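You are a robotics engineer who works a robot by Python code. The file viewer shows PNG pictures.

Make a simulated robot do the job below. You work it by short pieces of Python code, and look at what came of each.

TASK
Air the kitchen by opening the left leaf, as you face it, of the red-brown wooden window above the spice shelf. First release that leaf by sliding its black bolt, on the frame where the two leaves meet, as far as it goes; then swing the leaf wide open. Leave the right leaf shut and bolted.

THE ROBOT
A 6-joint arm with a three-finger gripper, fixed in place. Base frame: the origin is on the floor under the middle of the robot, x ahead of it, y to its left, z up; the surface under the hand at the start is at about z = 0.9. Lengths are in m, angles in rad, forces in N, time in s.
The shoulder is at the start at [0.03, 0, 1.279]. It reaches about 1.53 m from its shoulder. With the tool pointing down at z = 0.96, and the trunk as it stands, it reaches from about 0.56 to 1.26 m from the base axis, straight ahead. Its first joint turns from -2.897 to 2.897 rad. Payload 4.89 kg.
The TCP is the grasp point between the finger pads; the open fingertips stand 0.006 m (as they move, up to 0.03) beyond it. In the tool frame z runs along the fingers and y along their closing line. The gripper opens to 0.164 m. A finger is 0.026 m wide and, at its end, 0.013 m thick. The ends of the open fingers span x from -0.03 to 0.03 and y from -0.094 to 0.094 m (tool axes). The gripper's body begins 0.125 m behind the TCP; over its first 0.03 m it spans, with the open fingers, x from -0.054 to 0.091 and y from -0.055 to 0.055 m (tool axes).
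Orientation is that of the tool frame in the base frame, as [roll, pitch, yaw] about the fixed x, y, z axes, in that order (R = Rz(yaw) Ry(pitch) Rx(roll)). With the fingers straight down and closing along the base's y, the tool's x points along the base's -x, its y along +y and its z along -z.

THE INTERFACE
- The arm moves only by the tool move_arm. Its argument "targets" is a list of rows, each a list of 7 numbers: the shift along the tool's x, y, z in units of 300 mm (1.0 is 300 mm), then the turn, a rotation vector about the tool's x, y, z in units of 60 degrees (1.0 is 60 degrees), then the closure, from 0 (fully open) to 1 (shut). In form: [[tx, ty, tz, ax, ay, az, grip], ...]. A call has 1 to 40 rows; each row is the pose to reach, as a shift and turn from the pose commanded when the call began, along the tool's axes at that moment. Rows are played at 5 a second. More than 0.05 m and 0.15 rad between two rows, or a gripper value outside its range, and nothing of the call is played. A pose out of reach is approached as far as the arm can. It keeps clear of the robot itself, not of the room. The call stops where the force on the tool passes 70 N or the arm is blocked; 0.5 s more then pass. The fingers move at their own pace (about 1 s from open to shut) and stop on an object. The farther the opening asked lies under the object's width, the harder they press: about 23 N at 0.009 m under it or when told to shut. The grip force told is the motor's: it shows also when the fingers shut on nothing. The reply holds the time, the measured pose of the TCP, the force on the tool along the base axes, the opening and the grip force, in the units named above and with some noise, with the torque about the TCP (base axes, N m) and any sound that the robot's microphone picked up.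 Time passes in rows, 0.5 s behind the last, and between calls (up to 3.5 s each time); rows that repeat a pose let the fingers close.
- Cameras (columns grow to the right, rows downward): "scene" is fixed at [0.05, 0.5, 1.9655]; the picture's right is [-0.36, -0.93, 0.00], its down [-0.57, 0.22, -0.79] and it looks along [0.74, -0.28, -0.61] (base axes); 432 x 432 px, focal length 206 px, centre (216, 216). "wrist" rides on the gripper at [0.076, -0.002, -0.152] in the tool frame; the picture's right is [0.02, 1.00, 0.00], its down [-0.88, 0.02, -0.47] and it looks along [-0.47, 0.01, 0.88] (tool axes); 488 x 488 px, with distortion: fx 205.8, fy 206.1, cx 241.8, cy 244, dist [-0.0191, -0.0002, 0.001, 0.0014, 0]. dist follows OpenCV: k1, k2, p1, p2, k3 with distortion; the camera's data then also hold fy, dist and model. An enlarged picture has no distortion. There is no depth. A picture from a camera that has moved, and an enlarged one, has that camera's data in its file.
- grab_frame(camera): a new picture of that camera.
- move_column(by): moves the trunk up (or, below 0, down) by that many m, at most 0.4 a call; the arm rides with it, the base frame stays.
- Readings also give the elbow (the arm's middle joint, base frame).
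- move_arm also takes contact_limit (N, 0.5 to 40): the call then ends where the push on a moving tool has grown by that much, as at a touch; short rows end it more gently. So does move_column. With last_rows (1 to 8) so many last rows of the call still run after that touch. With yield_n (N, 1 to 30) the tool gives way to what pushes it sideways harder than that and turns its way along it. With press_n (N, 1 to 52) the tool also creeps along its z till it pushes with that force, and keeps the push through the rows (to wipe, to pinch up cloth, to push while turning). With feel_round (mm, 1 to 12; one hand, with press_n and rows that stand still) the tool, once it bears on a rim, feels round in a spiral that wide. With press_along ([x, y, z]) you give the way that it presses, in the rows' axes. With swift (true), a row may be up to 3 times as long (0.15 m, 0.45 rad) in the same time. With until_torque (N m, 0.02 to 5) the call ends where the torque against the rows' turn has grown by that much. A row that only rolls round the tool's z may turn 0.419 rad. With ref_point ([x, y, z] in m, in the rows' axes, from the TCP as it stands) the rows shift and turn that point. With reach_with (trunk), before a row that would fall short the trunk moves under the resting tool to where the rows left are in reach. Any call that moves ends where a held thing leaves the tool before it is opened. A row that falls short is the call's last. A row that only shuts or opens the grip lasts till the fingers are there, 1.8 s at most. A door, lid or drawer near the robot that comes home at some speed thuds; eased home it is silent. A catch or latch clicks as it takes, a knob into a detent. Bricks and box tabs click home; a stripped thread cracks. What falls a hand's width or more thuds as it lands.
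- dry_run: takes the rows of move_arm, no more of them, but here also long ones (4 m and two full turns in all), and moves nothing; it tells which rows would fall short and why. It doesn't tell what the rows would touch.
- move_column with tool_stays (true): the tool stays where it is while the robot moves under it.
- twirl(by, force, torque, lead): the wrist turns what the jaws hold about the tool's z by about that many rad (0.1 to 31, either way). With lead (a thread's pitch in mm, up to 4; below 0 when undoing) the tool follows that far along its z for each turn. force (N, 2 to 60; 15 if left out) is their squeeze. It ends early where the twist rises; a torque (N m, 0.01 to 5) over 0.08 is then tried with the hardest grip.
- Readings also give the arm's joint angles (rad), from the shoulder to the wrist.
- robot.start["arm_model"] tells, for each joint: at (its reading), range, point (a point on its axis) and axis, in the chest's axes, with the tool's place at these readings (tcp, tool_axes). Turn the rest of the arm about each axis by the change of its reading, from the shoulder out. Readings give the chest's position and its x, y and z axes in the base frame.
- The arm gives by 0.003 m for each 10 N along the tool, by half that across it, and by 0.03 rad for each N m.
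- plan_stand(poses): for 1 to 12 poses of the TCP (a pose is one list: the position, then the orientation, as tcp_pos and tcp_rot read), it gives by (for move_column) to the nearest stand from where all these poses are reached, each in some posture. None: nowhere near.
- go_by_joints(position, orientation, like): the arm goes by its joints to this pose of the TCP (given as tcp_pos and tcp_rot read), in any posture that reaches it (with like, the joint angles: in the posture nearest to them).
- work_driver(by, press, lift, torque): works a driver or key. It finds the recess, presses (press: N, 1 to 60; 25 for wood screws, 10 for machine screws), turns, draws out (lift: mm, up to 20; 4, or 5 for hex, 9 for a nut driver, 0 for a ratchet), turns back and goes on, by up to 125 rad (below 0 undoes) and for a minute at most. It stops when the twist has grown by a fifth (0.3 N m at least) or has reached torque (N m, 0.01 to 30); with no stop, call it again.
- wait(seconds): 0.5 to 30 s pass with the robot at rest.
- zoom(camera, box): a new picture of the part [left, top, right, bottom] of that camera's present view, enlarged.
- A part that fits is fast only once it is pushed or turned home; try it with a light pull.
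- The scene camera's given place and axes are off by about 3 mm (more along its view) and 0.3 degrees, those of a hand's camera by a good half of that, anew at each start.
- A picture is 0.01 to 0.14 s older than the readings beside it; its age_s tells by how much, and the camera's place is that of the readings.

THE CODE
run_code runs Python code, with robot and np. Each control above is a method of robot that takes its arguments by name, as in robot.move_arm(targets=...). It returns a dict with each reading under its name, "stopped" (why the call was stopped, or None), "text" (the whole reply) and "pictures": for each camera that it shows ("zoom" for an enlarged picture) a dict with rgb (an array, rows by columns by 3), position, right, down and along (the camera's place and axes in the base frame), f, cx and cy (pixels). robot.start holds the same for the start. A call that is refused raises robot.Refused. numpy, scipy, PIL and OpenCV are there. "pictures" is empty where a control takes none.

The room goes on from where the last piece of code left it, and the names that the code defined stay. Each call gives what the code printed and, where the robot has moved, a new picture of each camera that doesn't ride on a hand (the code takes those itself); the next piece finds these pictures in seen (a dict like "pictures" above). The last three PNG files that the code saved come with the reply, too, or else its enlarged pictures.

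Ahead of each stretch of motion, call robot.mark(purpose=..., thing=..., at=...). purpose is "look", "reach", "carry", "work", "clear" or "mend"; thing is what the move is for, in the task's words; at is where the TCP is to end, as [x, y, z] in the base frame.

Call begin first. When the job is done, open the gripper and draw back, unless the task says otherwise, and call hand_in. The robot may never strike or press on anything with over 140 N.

Request:
begin()

```text
The code runs in /workdir/runs/start0.
time: 0.0
tcp_pos: [0.4356, 0.0371, 1.751]
tcp_rot: [3.141, -0.001, 3.141]
ft_force: [0.1, 0.4, 0.0]
moment: [0.01, 0.01, -0.02]
width: 0.1637
gripper_force: 0.1
joint angles: [-0.091, -0.342, 0.0, 1.176, 0.0, 1.571, 0.091]
elbow: [-0.168, -0.0186, 1.8392]
trunk travel left (down, up): [-0.326, 0.064]
chest position: [-0.0003, 0.0005, 1.2791]
chest axes: [[1.0, 0.0004, 0.0], [-0.0004, 1.0, 0.0], [0.0, 0.0, 1.0]]
at 0 s; pictures: scene
```

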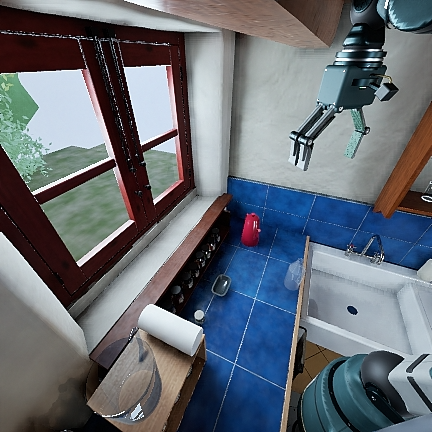

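```python
import json
from PIL import Image
s=robot.start
for k,v in s.items():
    if k!='pictures': print(k, v)
for k,p in s['pictures'].items():
    print(k,{a:b for a,b in p.items() if a!='rgb'})
z=robot.zoom(camera='scene',box=[40,10,240,250])
print(z['text'])
p=z['pictures']['zoom']; print({a:b for a,b in p.items() if a!='rgb'}, p['rgb'].shape)
Image.fromarray(p['rgb']).save('z1.png')
w=robot.grab_frame(camera='wrist')
p=w['pictures']['wrist']; print({a:b for a,b in p.items() if a!='rgb'})
Image.fromarray(p['rgb']).save('w.png')
Image.fromarray(s['pictures']['scene']['rgb']).resize((1296,1296),Image.LANCZOS).save('s.png')
```

```text
stopped None
text time: 0.0
tcp_pos: [0.4356, 0.0371, 1.751]
tcp_rot: [3.141, -0.001, 3.141]
ft_force: [0.1, 0.4, 0.0]
moment: [0.01, 0.01, -0.02]
width: 0.1637
gripper_force: 0.1
joint angles: [-0.091, -0.342, 0.0, 1.176, 0.0, 1.571, 0.091]
elbow: [-0.168, -0.0186, 1.8392]
trunk travel left (down, up): [-0.326, 0.064]
chest position: [-0.0003, 0.0005, 1.2791]
chest axes: [[1.0, 0.0004, 0.0], [-0.0004, 1.0, 0.0], [0.0, 0.0, 1.0]]
time 0.0
tcp_pos [0.4356, 0.0371, 1.751]
tcp_rot [3.141, -0.001, 3.141]
ft_force [0.1, 0.4, 0.0]
moment [0.01, 0.01, -0.02]
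width 0.1637
gripper_force 0.1
joint angles [-0.091, -0.342, 0.0, 1.176, 0.0, 1.571, 0.091]
elbow [-0.168, -0.0186, 1.8392]
trunk travel left (down, up) [-0.326, 0.064]
chest position [-0.0003, 0.0005, 1.2791]
chest axes [[1.0, 0.0004, 0.0], [-0.0004, 1.0, 0.0], [0.0, 0.0, 1.0]]
arm_model {'at': [-0.09163, -0.34156, 0.0, 1.1767, 0.0, 1.5708, 0.09128], 'range': [[-2.86234, 2.86234], [-0.90757, 1.46608], [0.0, 0.0], [0.48869, 2.9147], [-2.86234, 2.86234], [-2.00713, 2.00713], [-3.00197, 3.00197]], 'point': [[0.03, 0.0, -0.178], [0.03, 0.0, 0.0], [-0.0293, -0.0055, 0.1676], [-0.1677, -0.0182, 0.5586], [0.3354, 0.028, 0.7686], [0.435, 0.0372, 0.7686], [0.435, 0.0372, 0.7036]], 'axis': [[0.0, 0.0, -1.0], [0.0, 0.0, 0.0], [0.0, 0.0, 0.0], [0.0, 0.0, 0.0], [0.9958, 0.0915, 0.0], [-0.0915, 0.9958, 0.0], [0.0001, 0.0, -1.0]], 'slides': [False, False, False, False, False, False, False], 'tcp': [0.435, 0.0372, 0.4716], 'tool_axes': [[-1.0, -0.0004, -0.0001], [-0.0004, 1.0, 0.0], [0.0001, 0.0, -1.0]]}
scene {'position': array([0.05  , 0.5   , 1.9655]), 'right': array([-0.3569, -0.9341,  0.    ]), 'down': array([-0.5721,  0.2186, -0.7905]), 'along': array([ 0.7385, -0.2821, -0.6124]), 'f': 205.5, 'cx': 216.0, 'cy': 216.0, 'age_s': 0.114}
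wrist {'position': array([0.3585, 0.0352, 1.9029]), 'right': array([-2.160e-02,  9.998e-01, -2.000e-04]), 'down': array([0.8811, 0.0192, 0.4727]), 'along': array([ 0.4726,  0.01  , -0.8812]), 'f': 205.8, 'cx': 241.8, 'cy': 244.0, 'fy': 206.1, 'dist': array([-0.0191, -0.0002,  0.001 ,  0.0014,  0.    ]), 'model': 'radial', 'age_s': 0.095}
1.80 times; it has an f, cx and cy of its own
{'position': array([0.05  , 0.5   , 1.9655]), 'right': array([-0.3569, -0.9341,  0.    ]), 'down': array([-0.5721,  0.2186, -0.7905]), 'along': array([ 0.7385, -0.2821, -0.6124]), 'f': 369.8, 'cx': 352.8, 'cy': 370.8, 'age_s': 0.114} (432, 432, 3)
{'position': array([0.3585, 0.0352, 1.9029]), 'right': array([-2.160e-02,  9.998e-01, -2.000e-04]), 'down': array([0.8811, 0.0192, 0.4727]), 'along': array([ 0.4726,  0.01  , -0.8812]), 'f': 205.8, 'cx': 241.8, 'cy': 244.0, 'fy': 206.1, 'dist': array([-0.0191, -0.0002,  0.001 ,  0.0014,  0.    ]), 'model': 'radial', 'age_s': 0.095}
at 0 s; pictures: z1.png, w.png, s.png
```

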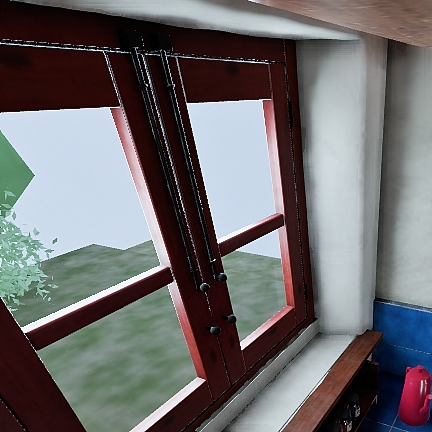

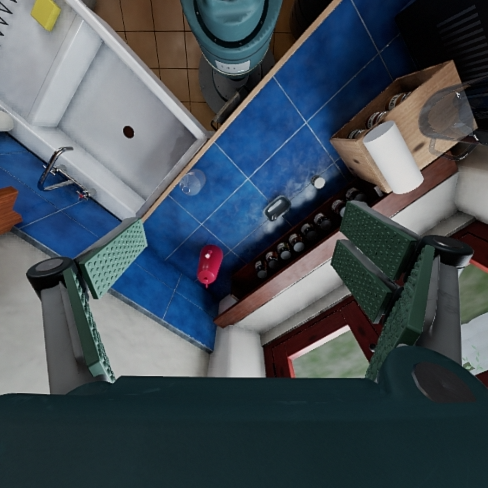

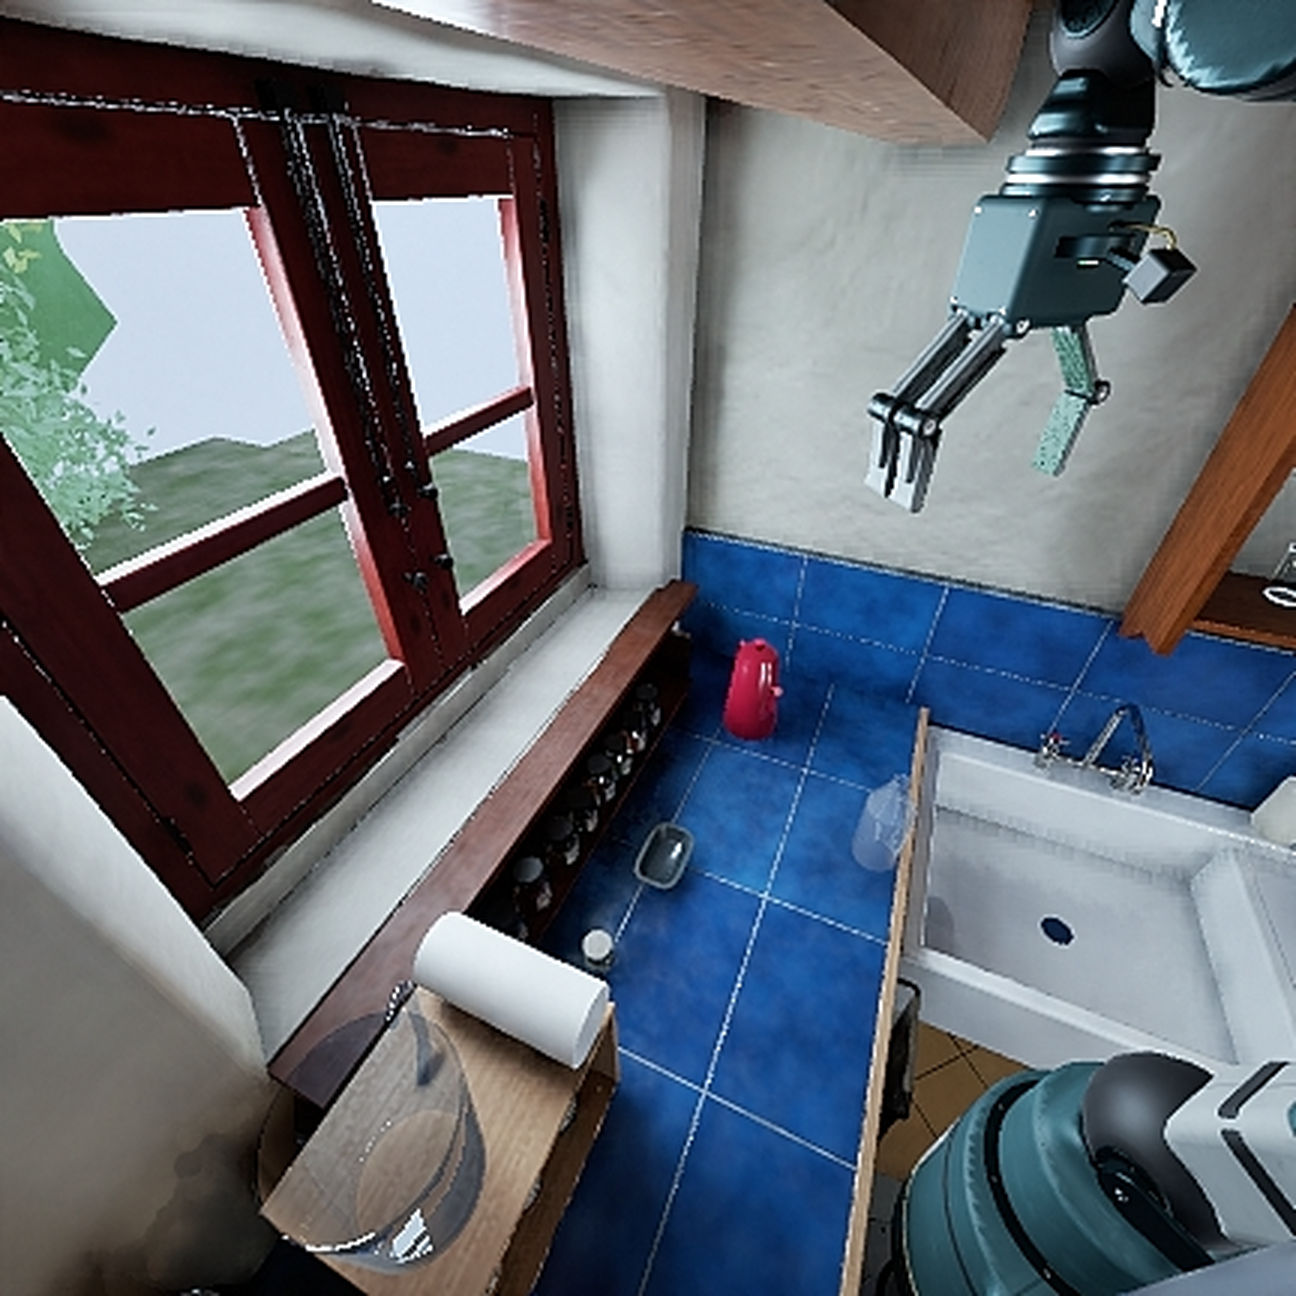

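```python
def zoom(cam,box,name,scale=2,gamma=0.6):
    z=robot.zoom(camera=cam,box=box)
    p=z['pictures']['zoom']
    a=(255*(p['rgb']/255.)**gamma).astype(np.uint8)
    im=Image.fromarray(a); im=im.resize((im.width*scale,im.height*scale),Image.LANCZOS); im.save(name)
    print(name,{a:b for a,b in p.items() if a in('f','cx','cy')},p['rgb'].shape)
    return p
zA=zoom('scene',[105,140,177,212],'a.png')
zB=zoom('scene',[70,15,142,87],'b.png')
zC=zoom('scene',[85,75,157,147],'c.png')
```

```text
a.png {'f': 1232.8, 'cx': 666.0, 'cy': 456.0} (432, 432, 3)
b.png {'f': 1232.8, 'cx': 876.0, 'cy': 1206.0} (432, 432, 3)
c.png {'f': 1232.8, 'cx': 786.0, 'cy': 846.0} (432, 432, 3)
at 0 s; pictures: a.png, b.png, c.png
```

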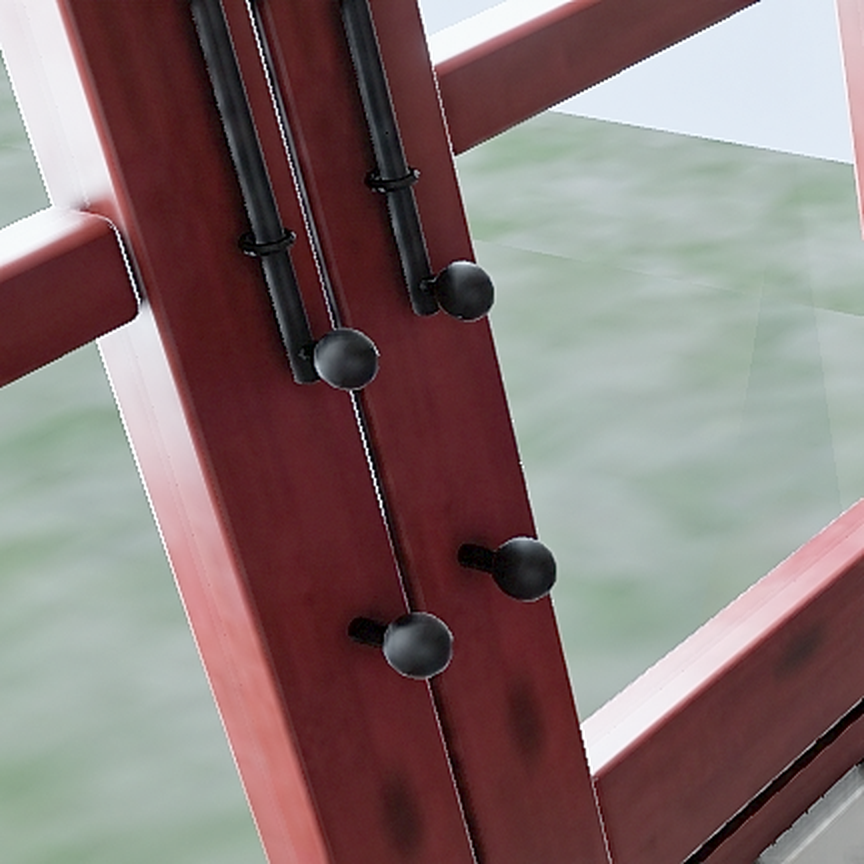

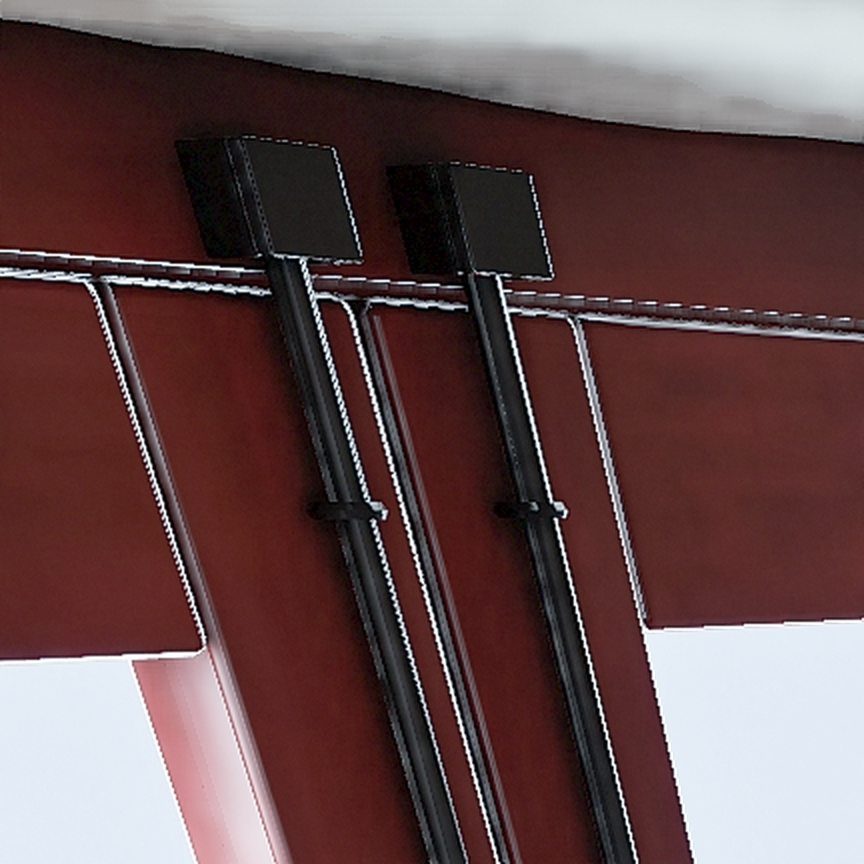

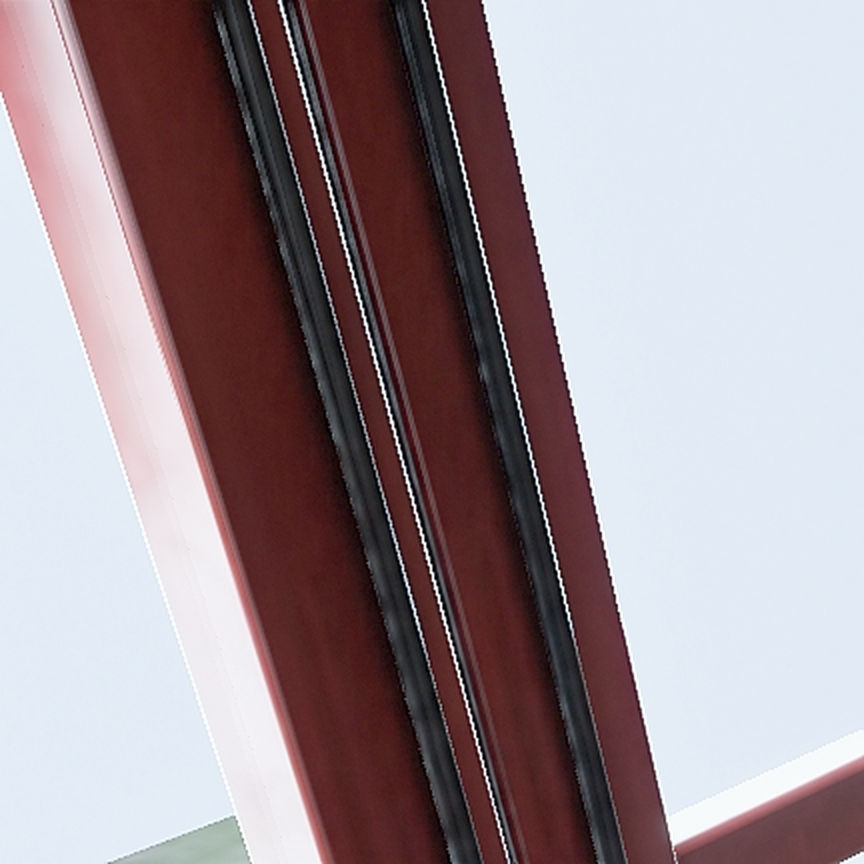

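```python
wA=zoom('wrist',[200,280,400,400],'a.png',gamma=0.7)
sD=zoom('scene',[130,130,240,240],'b.png',gamma=0.7)
wB=zoom('wrist',[370,120,488,290],'c.png',gamma=0.7)
```

```text
a.png {'f': 493.7, 'cx': 101.8, 'cy': 10.6} (488, 488, 3)
b.png {'f': 806.9, 'cx': 337.7, 'cy': 337.7} (432, 432, 3)
c.png {'f': 572.0, 'cx': -247.6, 'cy': 357.7} (488, 488, 3)
at 0 s; pictures: a.png, b.png, c.png
```

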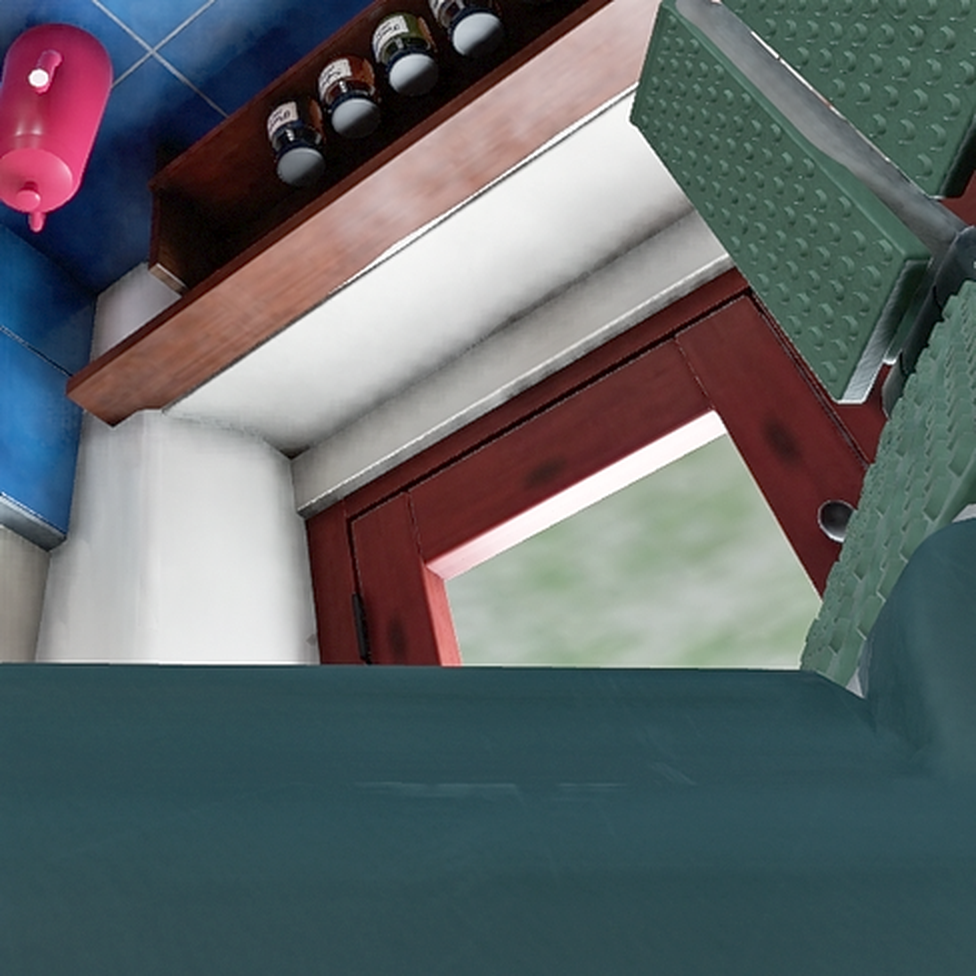

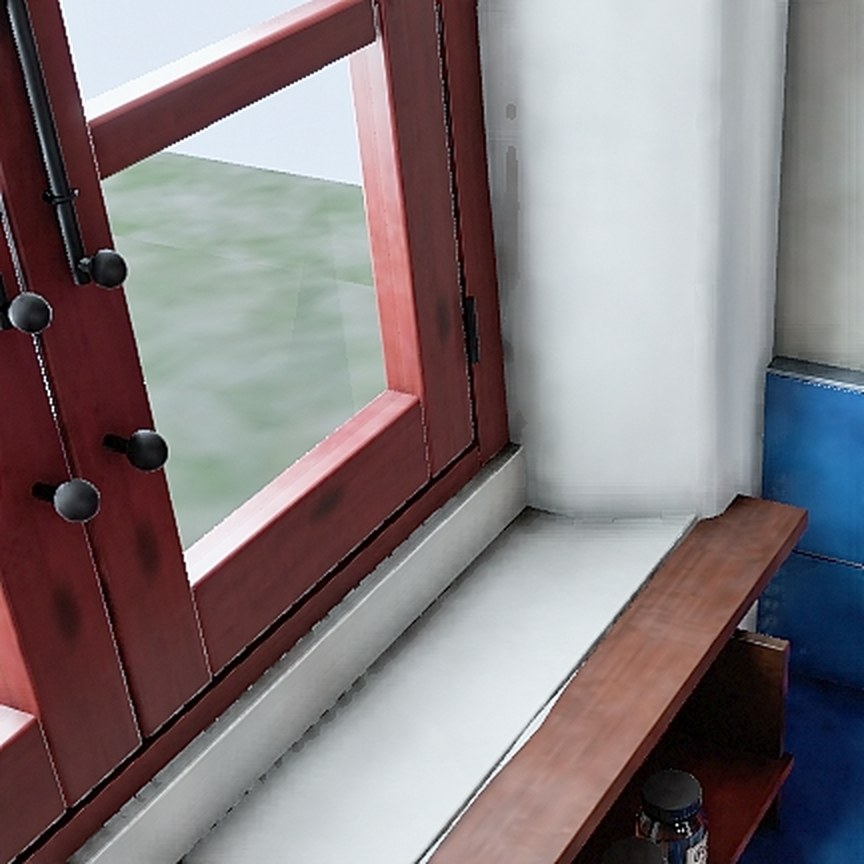

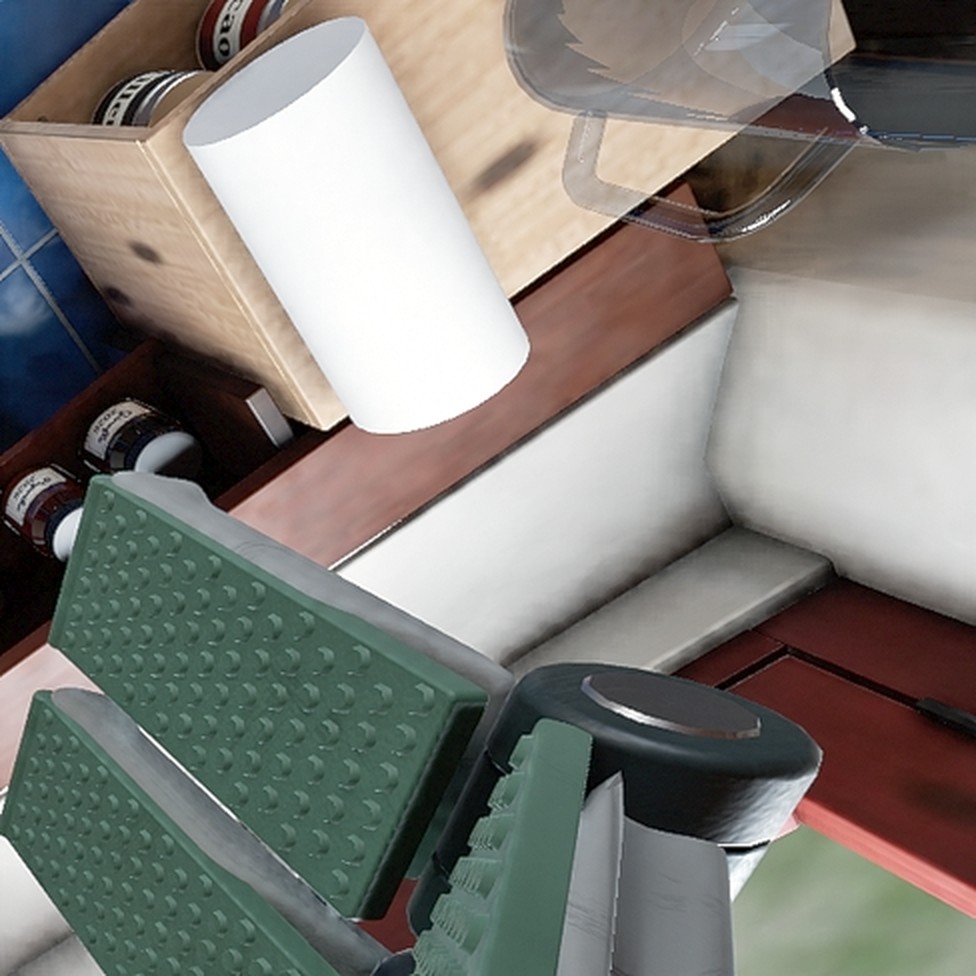

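```python
def ray(p,u,v,scale=2):
    u=u/scale; v=v/scale
    d=np.array(p['along'])+np.array(p['right'])*(u-p['cx'])/p['f']+np.array(p['down'])*(v-p['cy'])/p.get('fy',p['f'])
    return np.array(p['position']),d/np.linalg.norm(d)
def tri(*rays):
    A=np.zeros((3,3));b=np.zeros(3)
    for o,d in rays:
        M=np.eye(3)-np.outer(d,d);A+=M;b+=M@o
    x=np.linalg.solve(A,b)
    return x,[round(float(np.linalg.norm(np.cross(x-o,d))),4) for o,d in rays]
np.set_printoptions(precision=4,suppress=True)
print({a:b for a,b in wA.items() if a!='rgb'})
pts={'R pull knob':((836,520),(147,451)),'R leaf BR':((348,519),(474,444)),'R leaf BL':((751,292),(144,738)),'glass BR':((426,565),(418,399)),'glass BL':((714,409),(191,586)),
'knot':((545,470),(326,503)),'knot2':((780,441),(147,548)),'shelf corner':((67,392),(807,511))}
for k,(a,b) in pts.items():
    print(k,*tri(ray(wA,*a),ray(sD,*b)))
sE=zoom('scene',[20,230,130,340],'a.png',gamma=0.6)
sF=zoom('scene',[60,280,212,432],'b.png',gamma=0.7)
sG=zoom('scene',[0,0,216,216],'c.png',gamma=0.6)
```

```text
{'position': array([0.3585, 0.0352, 1.9029]), 'right': array([-0.0216,  0.9998, -0.0002]), 'down': array([0.8811, 0.0192, 0.4727]), 'along': array([ 0.4726,  0.01  , -0.8812]), 'f': 493.7, 'cx': 101.8, 'cy': 10.6, 'age_s': 0.095}
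R pull knob [0.9857 0.4929 1.4599] [0.0024, 0.0024]
R leaf BR [1.3193 0.2101 1.2301] [0.0028, 0.0028]
R leaf BL [0.9777 0.5367 1.2454] [0.0038, 0.0038]
glass BR [1.2613 0.2682 1.3168] [0.0018, 0.0018]
glass BL [1.0366 0.4836 1.3226] [0.003, 0.003]
knot [1.1512 0.3691 1.2978] [0.0042, 0.0042]
knot2 [1.0122 0.5062 1.3741] [0.0033, 0.0033]
shelf corner [ 1.2489 -0.0968  1.1306] [0.0037, 0.0037]
a.png {'f': 806.9, 'cx': 769.7, 'cy': -55.0} (432, 432, 3)
b.png {'f': 584.0, 'cx': 443.4, 'cy': -181.9} (432, 432, 3)
c.png {'f': 410.9, 'cx': 432.0, 'cy': 432.0} (432, 432, 3)
at 0 s; pictures: a.png, b.png, c.png
```

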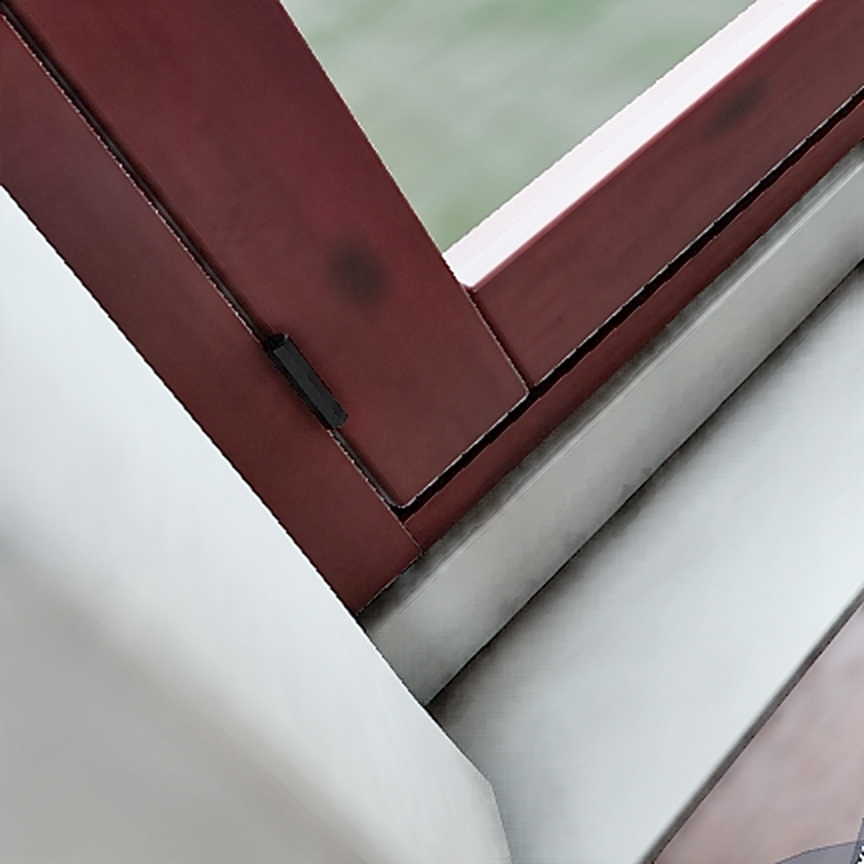

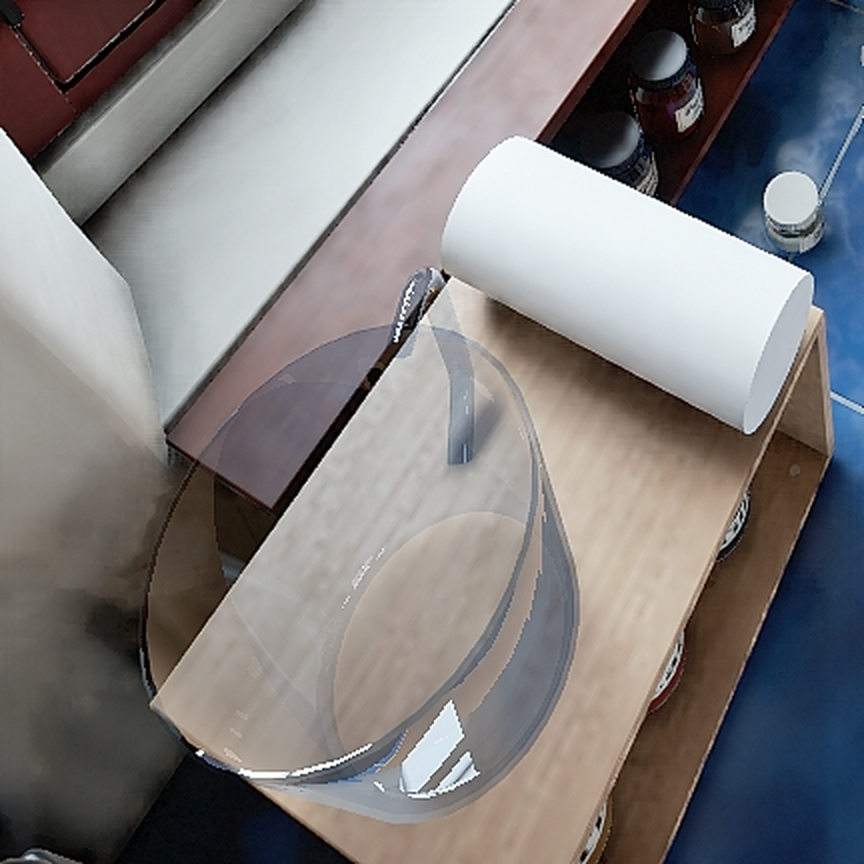

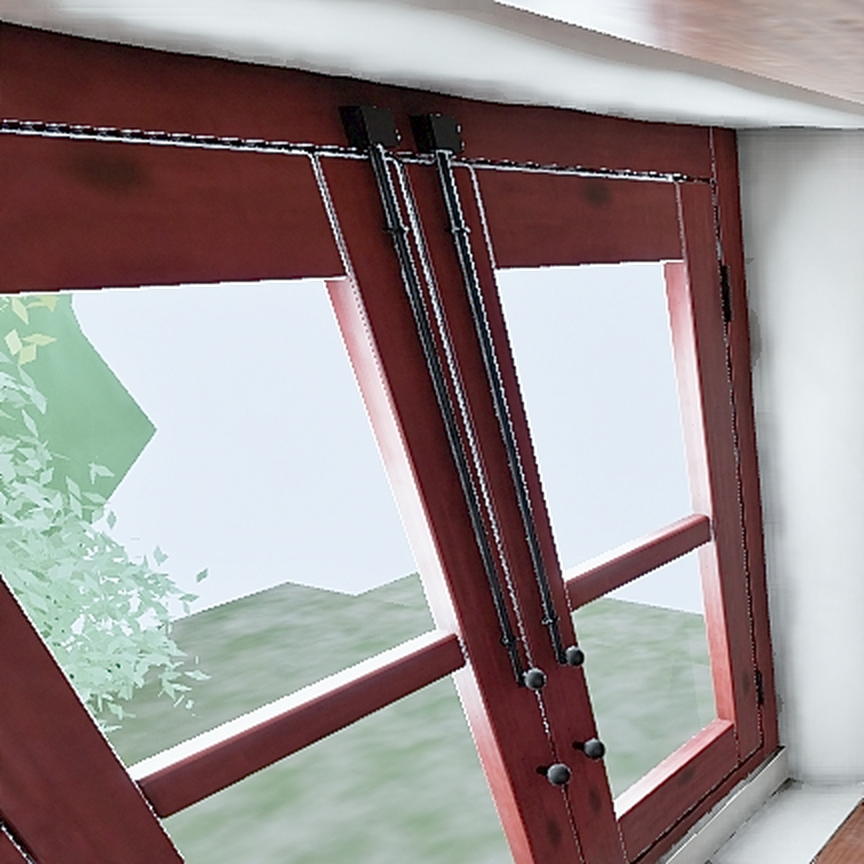

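```python
print('L leaf BL',*tri(ray(wB,789,651),ray(sE,403,508)))
print('hinge bottom',*tri(ray(wB,918,705),ray(sE,340,422)))
print('shelf L back corner',*tri(ray(wB,733,294),ray(sF,166,439)))
print('shelf L front corner',*tri(ray(wB,688,184),ray(sF,272,507)))
print('box corner front right',*tri(ray(wB,147,138),ray(sF,822,311)))
print('box corner back left',*tri(ray(wB,856,45),ray(sF,151,707)))
print('roll end center',*tri(ray(wB,273,81),ray(sF,779,352)))
# horizontal direction from bottom edge line
def hdir(p,a,b,p2=None):
    n=np.cross(ray(p,*a)[1],ray(p2 or p,*b)[1]); d=np.cross(n,[0,0,1]); d/=np.linalg.norm(d); 
    if d[0]<0:d=-d
    return np.degrees(np.arctan2(d[1],d[0]))
print(hdir(sE,(403,508),(474,444),sD), hdir(wB,(789,651),(348,519),wA), hdir(sF,(272,507),(807,511),sD), hdir(wB,(688,184),(67,392),wA))
wC=zoom('wrist',[400,60,488,170],'a.png',gamma=0.7)
sH=zoom('scene',[100,0,432,200],'b.png',gamma=0.7)
```

```text
L leaf BL [0.6507 0.8582 1.2463] [0.0041, 0.0041]
hinge bottom [0.6482 0.8554 1.3216] [0.0024, 0.0024]
shelf L back corner [0.451  0.8157 1.1402] [0.0029, 0.0029]
shelf L front corner [0.3893 0.7533 1.1422] [0.0032, 0.0032]
box corner front right [0.3732 0.4179 1.1463] [0.005, 0.005]
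box corner back left [0.3157 0.8083 1.1467] [0.0033, 0.0033]
roll end center [0.3428 0.4544 1.1929] [0.004, 0.004]
-45.168979413498505 -45.16938969731212 -44.945789471505 -45.08817783855906
a.png {'f': 850.2, 'cx': -605.4, 'cy': 797.9} (488, 488, 3)
b.png {'f': 267.4, 'cx': 150.9, 'cy': 281.1} (432, 432, 3)
at 0 s; pictures: a.png, b.png
```

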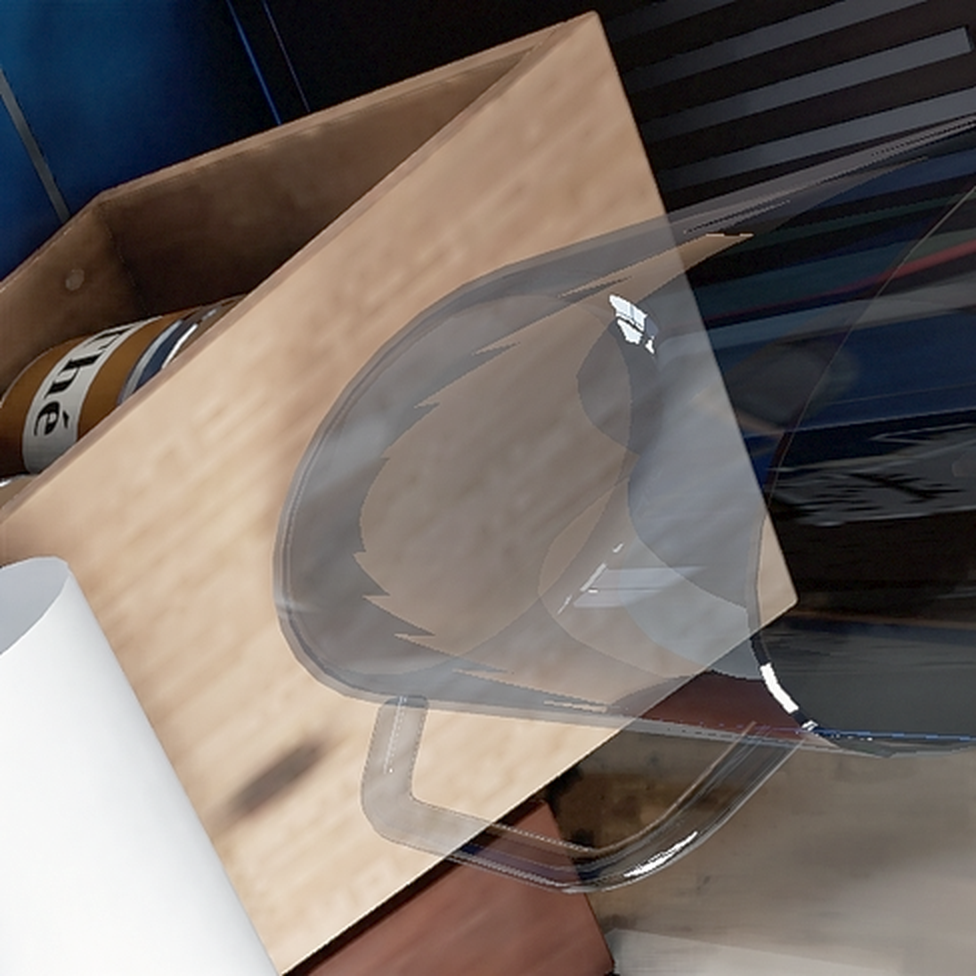

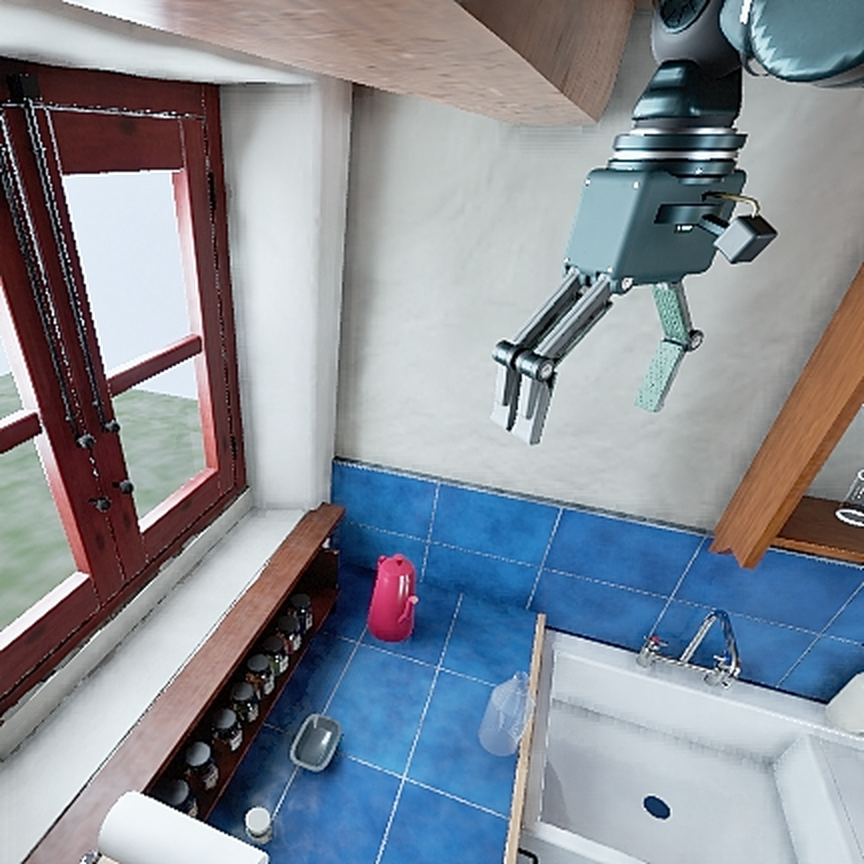

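```python
from scipy.optimize import least_squares
from scipy.spatial.transform import Rotation as Rot
N=np.array([1,1,0])/2**.5; Rr=np.array([1,-1,0])/2**.5; Z=np.array([0,0,1.])
def room(p): return np.array([p@Rr,p@N,p[2]])
def base(r,n,z): return r*Rr+n*N+z*Z
def hit(ry,nrm,c):
    o,d=ry; return o+d*(c-o@nrm)/(d@nrm)
print('R pull',room(np.array([0.9857,0.4929,1.4599])))
for nm,px,n in [('R pull',(524,568),1.0455),('L pull',(418,645),1.0455),('R bolt',(465,290),1.0455),('L bolt',(346,358),1.0455),('L pull foot',(357,630),1.078),('R pull foot',(467,555),1.078)]:
    p=hit(ray(zA,*px),N,n); print(nm,room(p),p, 'diam',66/2/1232.8*((p-zA['position'])@zA['along']))
print('keeper bottom',room(hit(ray(zB,290,257),N,1.066)),'top',room(hit(ray(zB,290,141),N,1.055)))
for px in [(598,121),(520,127),(634,10)]: print('beam',room(hit(ray(sH,*px),Rr,0.96)))
# roll
planes=[]
for p,a,b in [(sF,(530,139),(806,270)),(sF,(450,275),(745,432)),(wB,(186,150),(352,420)),(wB,(365,24),(528,340))]:
    o,d1=ray(p,*a);_,d2=ray(p,*b); n=np.cross(d1,d2);n/=np.linalg.norm(n);planes.append((o,n))
def f(x):
    c=np.array([0.3428,x[0],x[1]]);d=np.array([np.cos(x[2]),np.sin(x[2]),0])
    return [abs((c+t*d-o)@n)-x[3] for o,n in planes for t in(0,0.2)]
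r=least_squares(f,[0.4544,1.19,1.0,0.05]);print(r.x,r.fun)
c=np.array([0.3428,r.x[0],r.x[1]]);d=np.array([np.cos(r.x[2]),np.sin(r.x[2]),0]);print(room(c),room(c+0.22*d))
print('jug handle low',room(tri(ray(sF,458,462),ray(wC,405,700))[0]),tri(ray(sF,458,462),ray(wC,405,700))[1])
print('jug base',room(hit(ray(sF,440,660),Z,1.147)),room(hit(ray(wC,455,485),Z,1.147)))
```

```text
R pull [0.3485 1.0455 1.4599]
R pull [0.3476 1.0455 1.4635] [0.985  0.4935 1.4635] diam 0.026762293422723172
L pull [0.2837 1.0455 1.4629] [0.9399 0.5386 1.4629] diam 0.02553969773887255
R bolt [0.3499 1.0455 1.5818] [0.9867 0.4918 1.5818] diam 0.024868193800436707
L bolt [0.2856 1.0455 1.5818] [0.9412 0.5374 1.5818] diam 0.023625890170404885
L pull foot [0.2857 1.078  1.4605] [0.9643 0.5603 1.4605] diam 0.025896818763610618
R pull foot [0.3509 1.078  1.4603] [1.0104 0.5142 1.4603] diam 0.02715977938256715
keeper bottom [0.2875 1.066  2.0146] top [0.2873 1.055  2.0359]
beam [0.96   0.4101 2.0016]
beam [0.96   0.5352 1.9949]
beam [0.96   0.4002 2.1333]
[0.4511 1.1928 0.788  0.0448] [-0.      0.0001 -0.0001  0.0001  0.0002 -0.0002  0.0002 -0.0003]
[-0.0766  0.5614  1.1928] [-0.0772  0.7814  1.1928]
jug handle low [-0.2022  0.7036  1.1873] [0.0048, 0.0048]
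jug base [-0.2709  0.6729  1.147 ] [-0.2659  0.6614  1.147 ]
at 0 s; pictures: none, as the robot has not moved
```

```python
sI=zoom('scene',[260,0,432,110],'a.png',gamma=0.7)
sJ=zoom('scene',[100,0,300,100],'b.png',gamma=0.8)
sK=zoom('scene',[280,300,432,432],'c.png',gamma=0.7)
for px in [(598,121),(455,0),(520,127),(350,82),(120,20),(634,10)]:
    o,d=ray(sH,*px); dr=room(d); print(px, dr, 'dz/dn',dr[2]/dr[1])
print(room(np.array(sH['position'])))
# right wall position: top of tiles at the corner
print(room(tri(ray(wA,62,540),ray(sD,768,370))[0]))
```

```text
a.png {'f': 516.1, 'cx': -110.5, 'cy': 542.5} (432, 432, 3)
b.png {'f': 443.8, 'cx': 250.6, 'cy': 466.6} (432, 432, 3)
c.png {'f': 584.0, 'cx': -181.9, 'cy': -181.9} (432, 432, 3)
(598, 121) [0.9995 0.0166 0.0282] dz/dn 1.7029699010945507
(455, 0) [0.9644 0.2191 0.1478] dz/dn 0.674717643894792
(520, 127) [0.9933 0.1136 0.0228] dz/dn 0.2009334265462772
(350, 82) [0.9358 0.3451 0.0723] dz/dn 0.209499531476149
(120, 20) [0.7853 0.6055 0.1291] dz/dn 0.21324881624147138
(634, 10) [0.9915 0.0088 0.1302] dz/dn 14.800736515374346
[-0.3182  0.3889  1.9655]
[1.0229 0.8888 1.2349]
at 0 s; pictures: a.png, b.png, c.png
```

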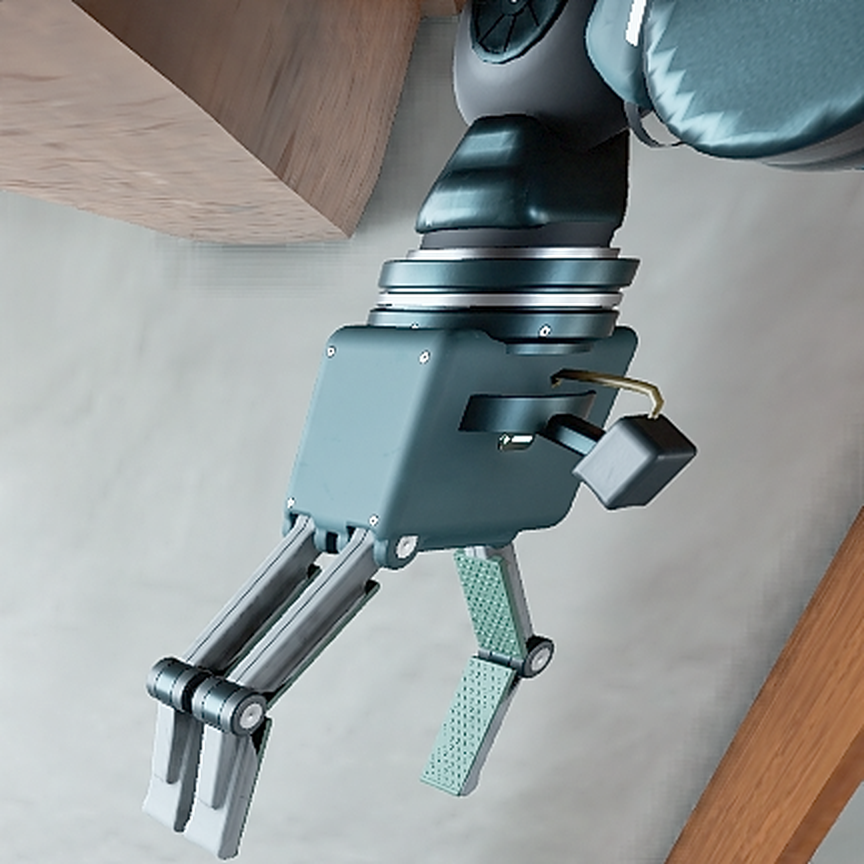

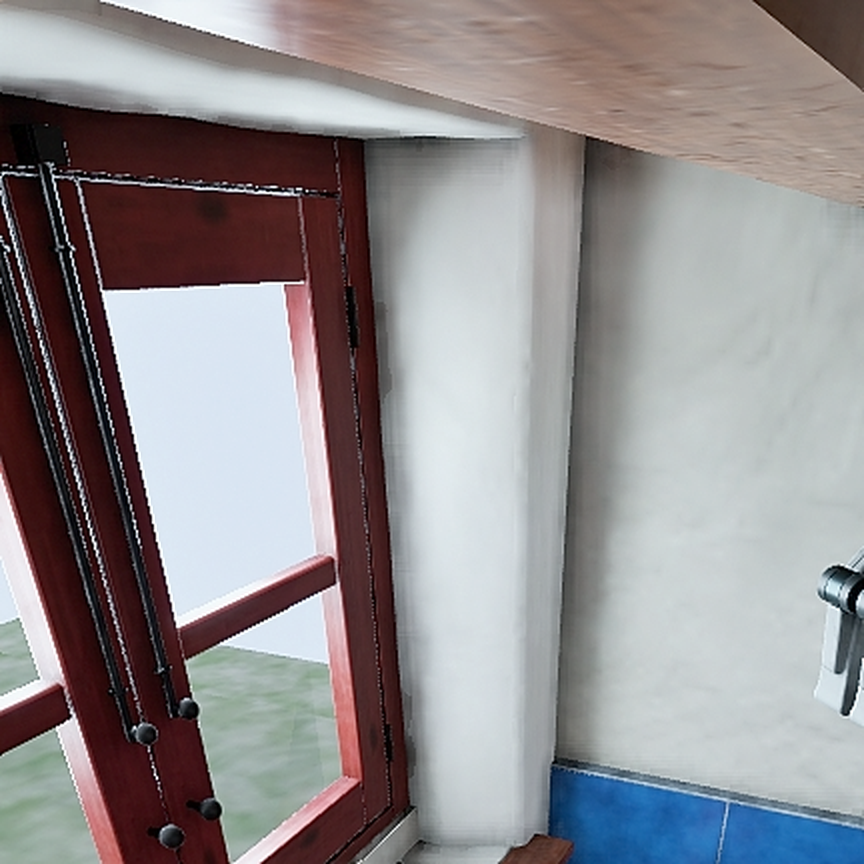

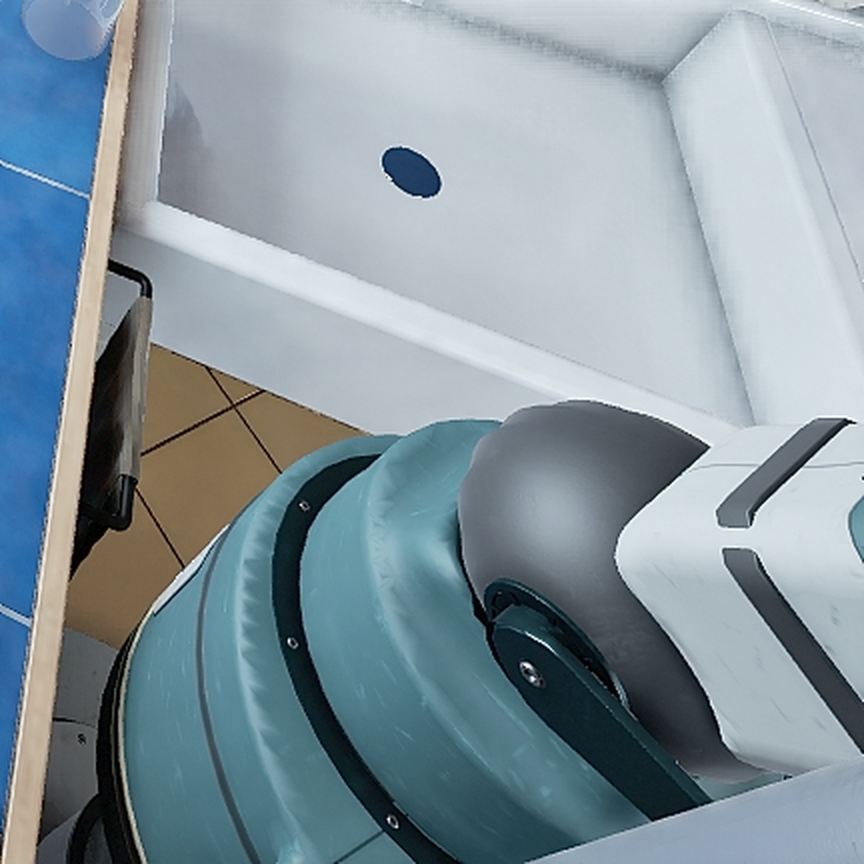

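```python
wD=zoom('wrist',[150,0,330,160],'a.png',gamma=0.6)
am=robot.start['arm_model']
q0=np.array(am['at']); P=np.array(am['point']); AX=np.array(am['axis'],float)
AX[1]=AX[5]; AX[3]=-AX[5]; AX[2]=[0,0,1]
T0=np.array(am['tool_axes']).T; tcp0=np.array(am['tcp'])
knee0=P[3]+np.array([0,0,0.21])
def fk(q,h):
    R=np.eye(3);t=np.zeros(3);out={}
    for i in range(7):
        Ri=Rot.from_rotvec(AX[i]/np.linalg.norm(AX[i])*(q[i]-q0[i])).as_matrix()
        t=t+R@(P[i]-Ri@P[i]);R=R@Ri
        if i==3: out['elbow']=R@P[3]+t+h*Z; out['knee']=R@knee0+t+h*Z; out['wrist']=R@P[5]+t+h*Z
    return R@tcp0+t+h*Z,R@T0,out
def ik(p,R,h,qi):
    idx=[0,1,3,4,5,6]
    def f(x):
        q=np.zeros(7);q[idx]=x;pp,RR,_=fk(q,h)
        return np.r_[pp-p,0.3*Rot.from_matrix(RR@R.T).as_rotvec()]
    r=least_squares(f,np.array(qi)[idx]);q=np.zeros(7);q[idx]=r.x;return q,np.abs(r.fun).max()
def Rtool(az):
    a=np.radians(az); z=np.array([np.cos(a),np.sin(a),0]); y=Z; return np.c_[np.cross(y,z),y,z]
def beamclear(o):
    m=9
    for t in np.linspace(0,1,30):
        p=room(o['knee']*(1-t)+o['wrist']*t); dn=max(0.41-p[1],0,p[1]-0.55); dz=max(1.995-p[2],0); m=min(m,np.hypot(dn,dz))
    return m
K=base(0.2856,1.0455,1.582); H=base(-0.1465,1.068,0)
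def knob_at(a,K=K): 
    return H+Rot.from_euler('z',-a,degrees=True).apply(K-H)
for h in (1.279,1.129,1.079):
    print('h',h); q=np.array([-0.35,0,0,1.0,0.7,-0.6,0.5])
    R=Rtool(45);q,e=ik(K-0.15*N,R,h,q);print('pre',q,e); qpre=q.copy()
    print(' way',[round(beamclear(fk(q0+(qpre-q0)*t,h)[2]),3) for t in np.linspace(0,1,6)]); print(np.array([room(fk(q0+(qpre-q0)*t,h)[0]) for t in np.linspace(0,1,6)]))
    for a in (0,20,40,60,75,88):
        R=Rtool(45-a*0.55);p=knob_at(a)-0.018*R[:,2]-(0.03*Z if a else 0)
        q,e=ik(p,R,h,q);o=fk(q,h)[2];print(a,q.round(2),round(e,4),'wrist',room(o['wrist']).round(2),'elbow',room(o['elbow']).round(2),round(beamclear(o),3))
for px in [(128,0),(55,860)]: print('counter edge',room(hit(ray(sK,*px),Z,0.9)))
```

```text
a.png {'f': 537.9, 'cx': 250.6, 'cy': 685.3} (488, 488, 3)
h 1.279
pre [-0.3559  0.1047  0.      0.8253 -0.5692 -0.8828  1.9567] 1.7837793310510653e-10
 way [np.float64(0.076), np.float64(0.031), np.float64(0.089), np.float64(0.125), np.float64(0.138), np.float64(0.133)]
[[0.2813 0.3339 1.7506]
 [0.3917 0.4682 1.6851]
 [0.4563 0.6066 1.6433]
 [0.458  0.7387 1.6173]
 [0.3952 0.8431 1.5982]
 [0.2856 0.8955 1.582 ]]
0 [-0.43  0.3   0.    1.06 -0.5  -0.82  1.92] 0.0 wrist [0.29 0.73 1.58] elbow [0.08 0.18 1.85] 0.063
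20 [-0.49  0.06  0.    0.73 -0.13 -0.86  1.66] 0.0 wrist [0.19 0.59 1.55] elbow [0.03 0.06 1.87] 0.146
40 [-0.72 -0.17  0.    0.51  0.41 -0.89  1.3 ] 0.0 wrist [0.05 0.48 1.55] elbow [ 0.01 -0.08  1.86] 0.242
60 [-1.13 -0.24  0.    0.45  1.06 -1.15  0.94] 0.0 wrist [-0.12  0.42  1.55] elbow [ 0.07 -0.11  1.85] 0.284
75 [-1.42 -0.13  0.    0.54  1.41 -1.43  0.86] 0.0 wrist [-0.26  0.41  1.55] elbow [ 0.07 -0.04  1.87] 0.258
88 [-1.58  0.04  0.    0.7   1.62 -1.61  0.86] 0.0 wrist [-0.39  0.43  1.55] elbow [0.01 0.04 1.87] 0.217
h 1.129
pre [-0.3559  0.0164  0.      0.9808 -0.7164 -0.6867  2.1635] 3.885780586188048e-15
 way [np.float64(0.124), np.float64(0.154), np.float64(0.194), np.float64(0.221), np.float64(0.234), np.float64(0.235)]
[[0.2813 0.3339 1.6006]
 [0.3904 0.4523 1.565 ]
 [0.4575 0.5819 1.5587]
 [0.4628 0.7139 1.5687]
 [0.4008 0.8271 1.5799]
 [0.2856 0.8955 1.582 ]]
0 [-0.43  0.22  0.    1.21 -0.63 -0.63  2.11] 0.0 wrist [0.29 0.73 1.58] elbow [0.07 0.14 1.71] 0.18
20 [-0.49 -0.04  0.    0.88 -0.17 -0.61  1.71] 0.0 wrist [0.19 0.59 1.55] elbow [ 0.01 -0.    1.72] 0.255
40 [-0.72 -0.28  0.    0.67  0.55 -0.64  1.11] 0.0 wrist [0.05 0.48 1.55] elbow [ 0.01 -0.14  1.7 ] 0.336
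60 [-1.13 -0.35  0.    0.62  1.2  -1.03  0.65] 0.0 wrist [-0.12  0.42  1.55] elbow [ 0.09 -0.17  1.69] 0.368
75 [-1.42 -0.24  0.    0.7   1.45 -1.39  0.59] 0.0 wrist [-0.26  0.41  1.55] elbow [ 0.11 -0.09  1.7 ] 0.346
88 [-1.58 -0.07  0.    0.85  1.61 -1.63  0.6 ] 0.0 wrist [-0.39  0.43  1.55] elbow [ 0.05 -0.01  1.72] 0.306
h 1.079
pre [-0.3559  0.001   0.      1.0447 -0.7865 -0.6287  2.2519] 8.461162829587948e-12
 way [np.float64(0.166), np.float64(0.194), np.float64(0.229), np.float64(0.251), np.float64(0.264), np.float64(0.267)]
[[0.2813 0.3339 1.5506]
 [0.3918 0.4476 1.5254]
 [0.4607 0.5748 1.5315]
 [0.4668 0.707  1.554 ]
 [0.4039 0.8228 1.5749]
 [0.2856 0.8955 1.582 ]]
0 [-0.43  0.21  0.    1.27 -0.7  -0.57  2.19] 0.0 wrist [0.29 0.73 1.58] elbow [0.06 0.13 1.66] 0.218
20 [-0.49 -0.06  0.    0.94 -0.2  -0.53  1.74] 0.0 wrist [0.19 0.59 1.55] elbow [ 0.01 -0.01  1.67] 0.288
40 [-0.72 -0.3   0.    0.74  0.62 -0.57  1.03] 0.0 wrist [0.05 0.48 1.55] elbow [ 0.01 -0.15  1.65] 0.36
60 [-1.13 -0.37  0.    0.69  1.25 -1.    0.56] 0.0 wrist [-0.12  0.42  1.55] elbow [ 0.09 -0.18  1.63] 0.388
75 [-1.42 -0.26  0.    0.77  1.47 -1.38  0.5 ] 0.0 wrist [-0.26  0.41  1.55] elbow [ 0.11 -0.1   1.65] 0.37
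88 [-1.58 -0.09  0.    0.91  1.6  -1.63  0.52] 0.0 wrist [-0.39  0.43  1.55] elbow [ 0.06 -0.02  1.67] 0.334
counter edge [0.5745 0.2158 0.9   ]
counter edge [-0.1095  0.1918  0.9   ]
at 0 s; pictures: a.png
```

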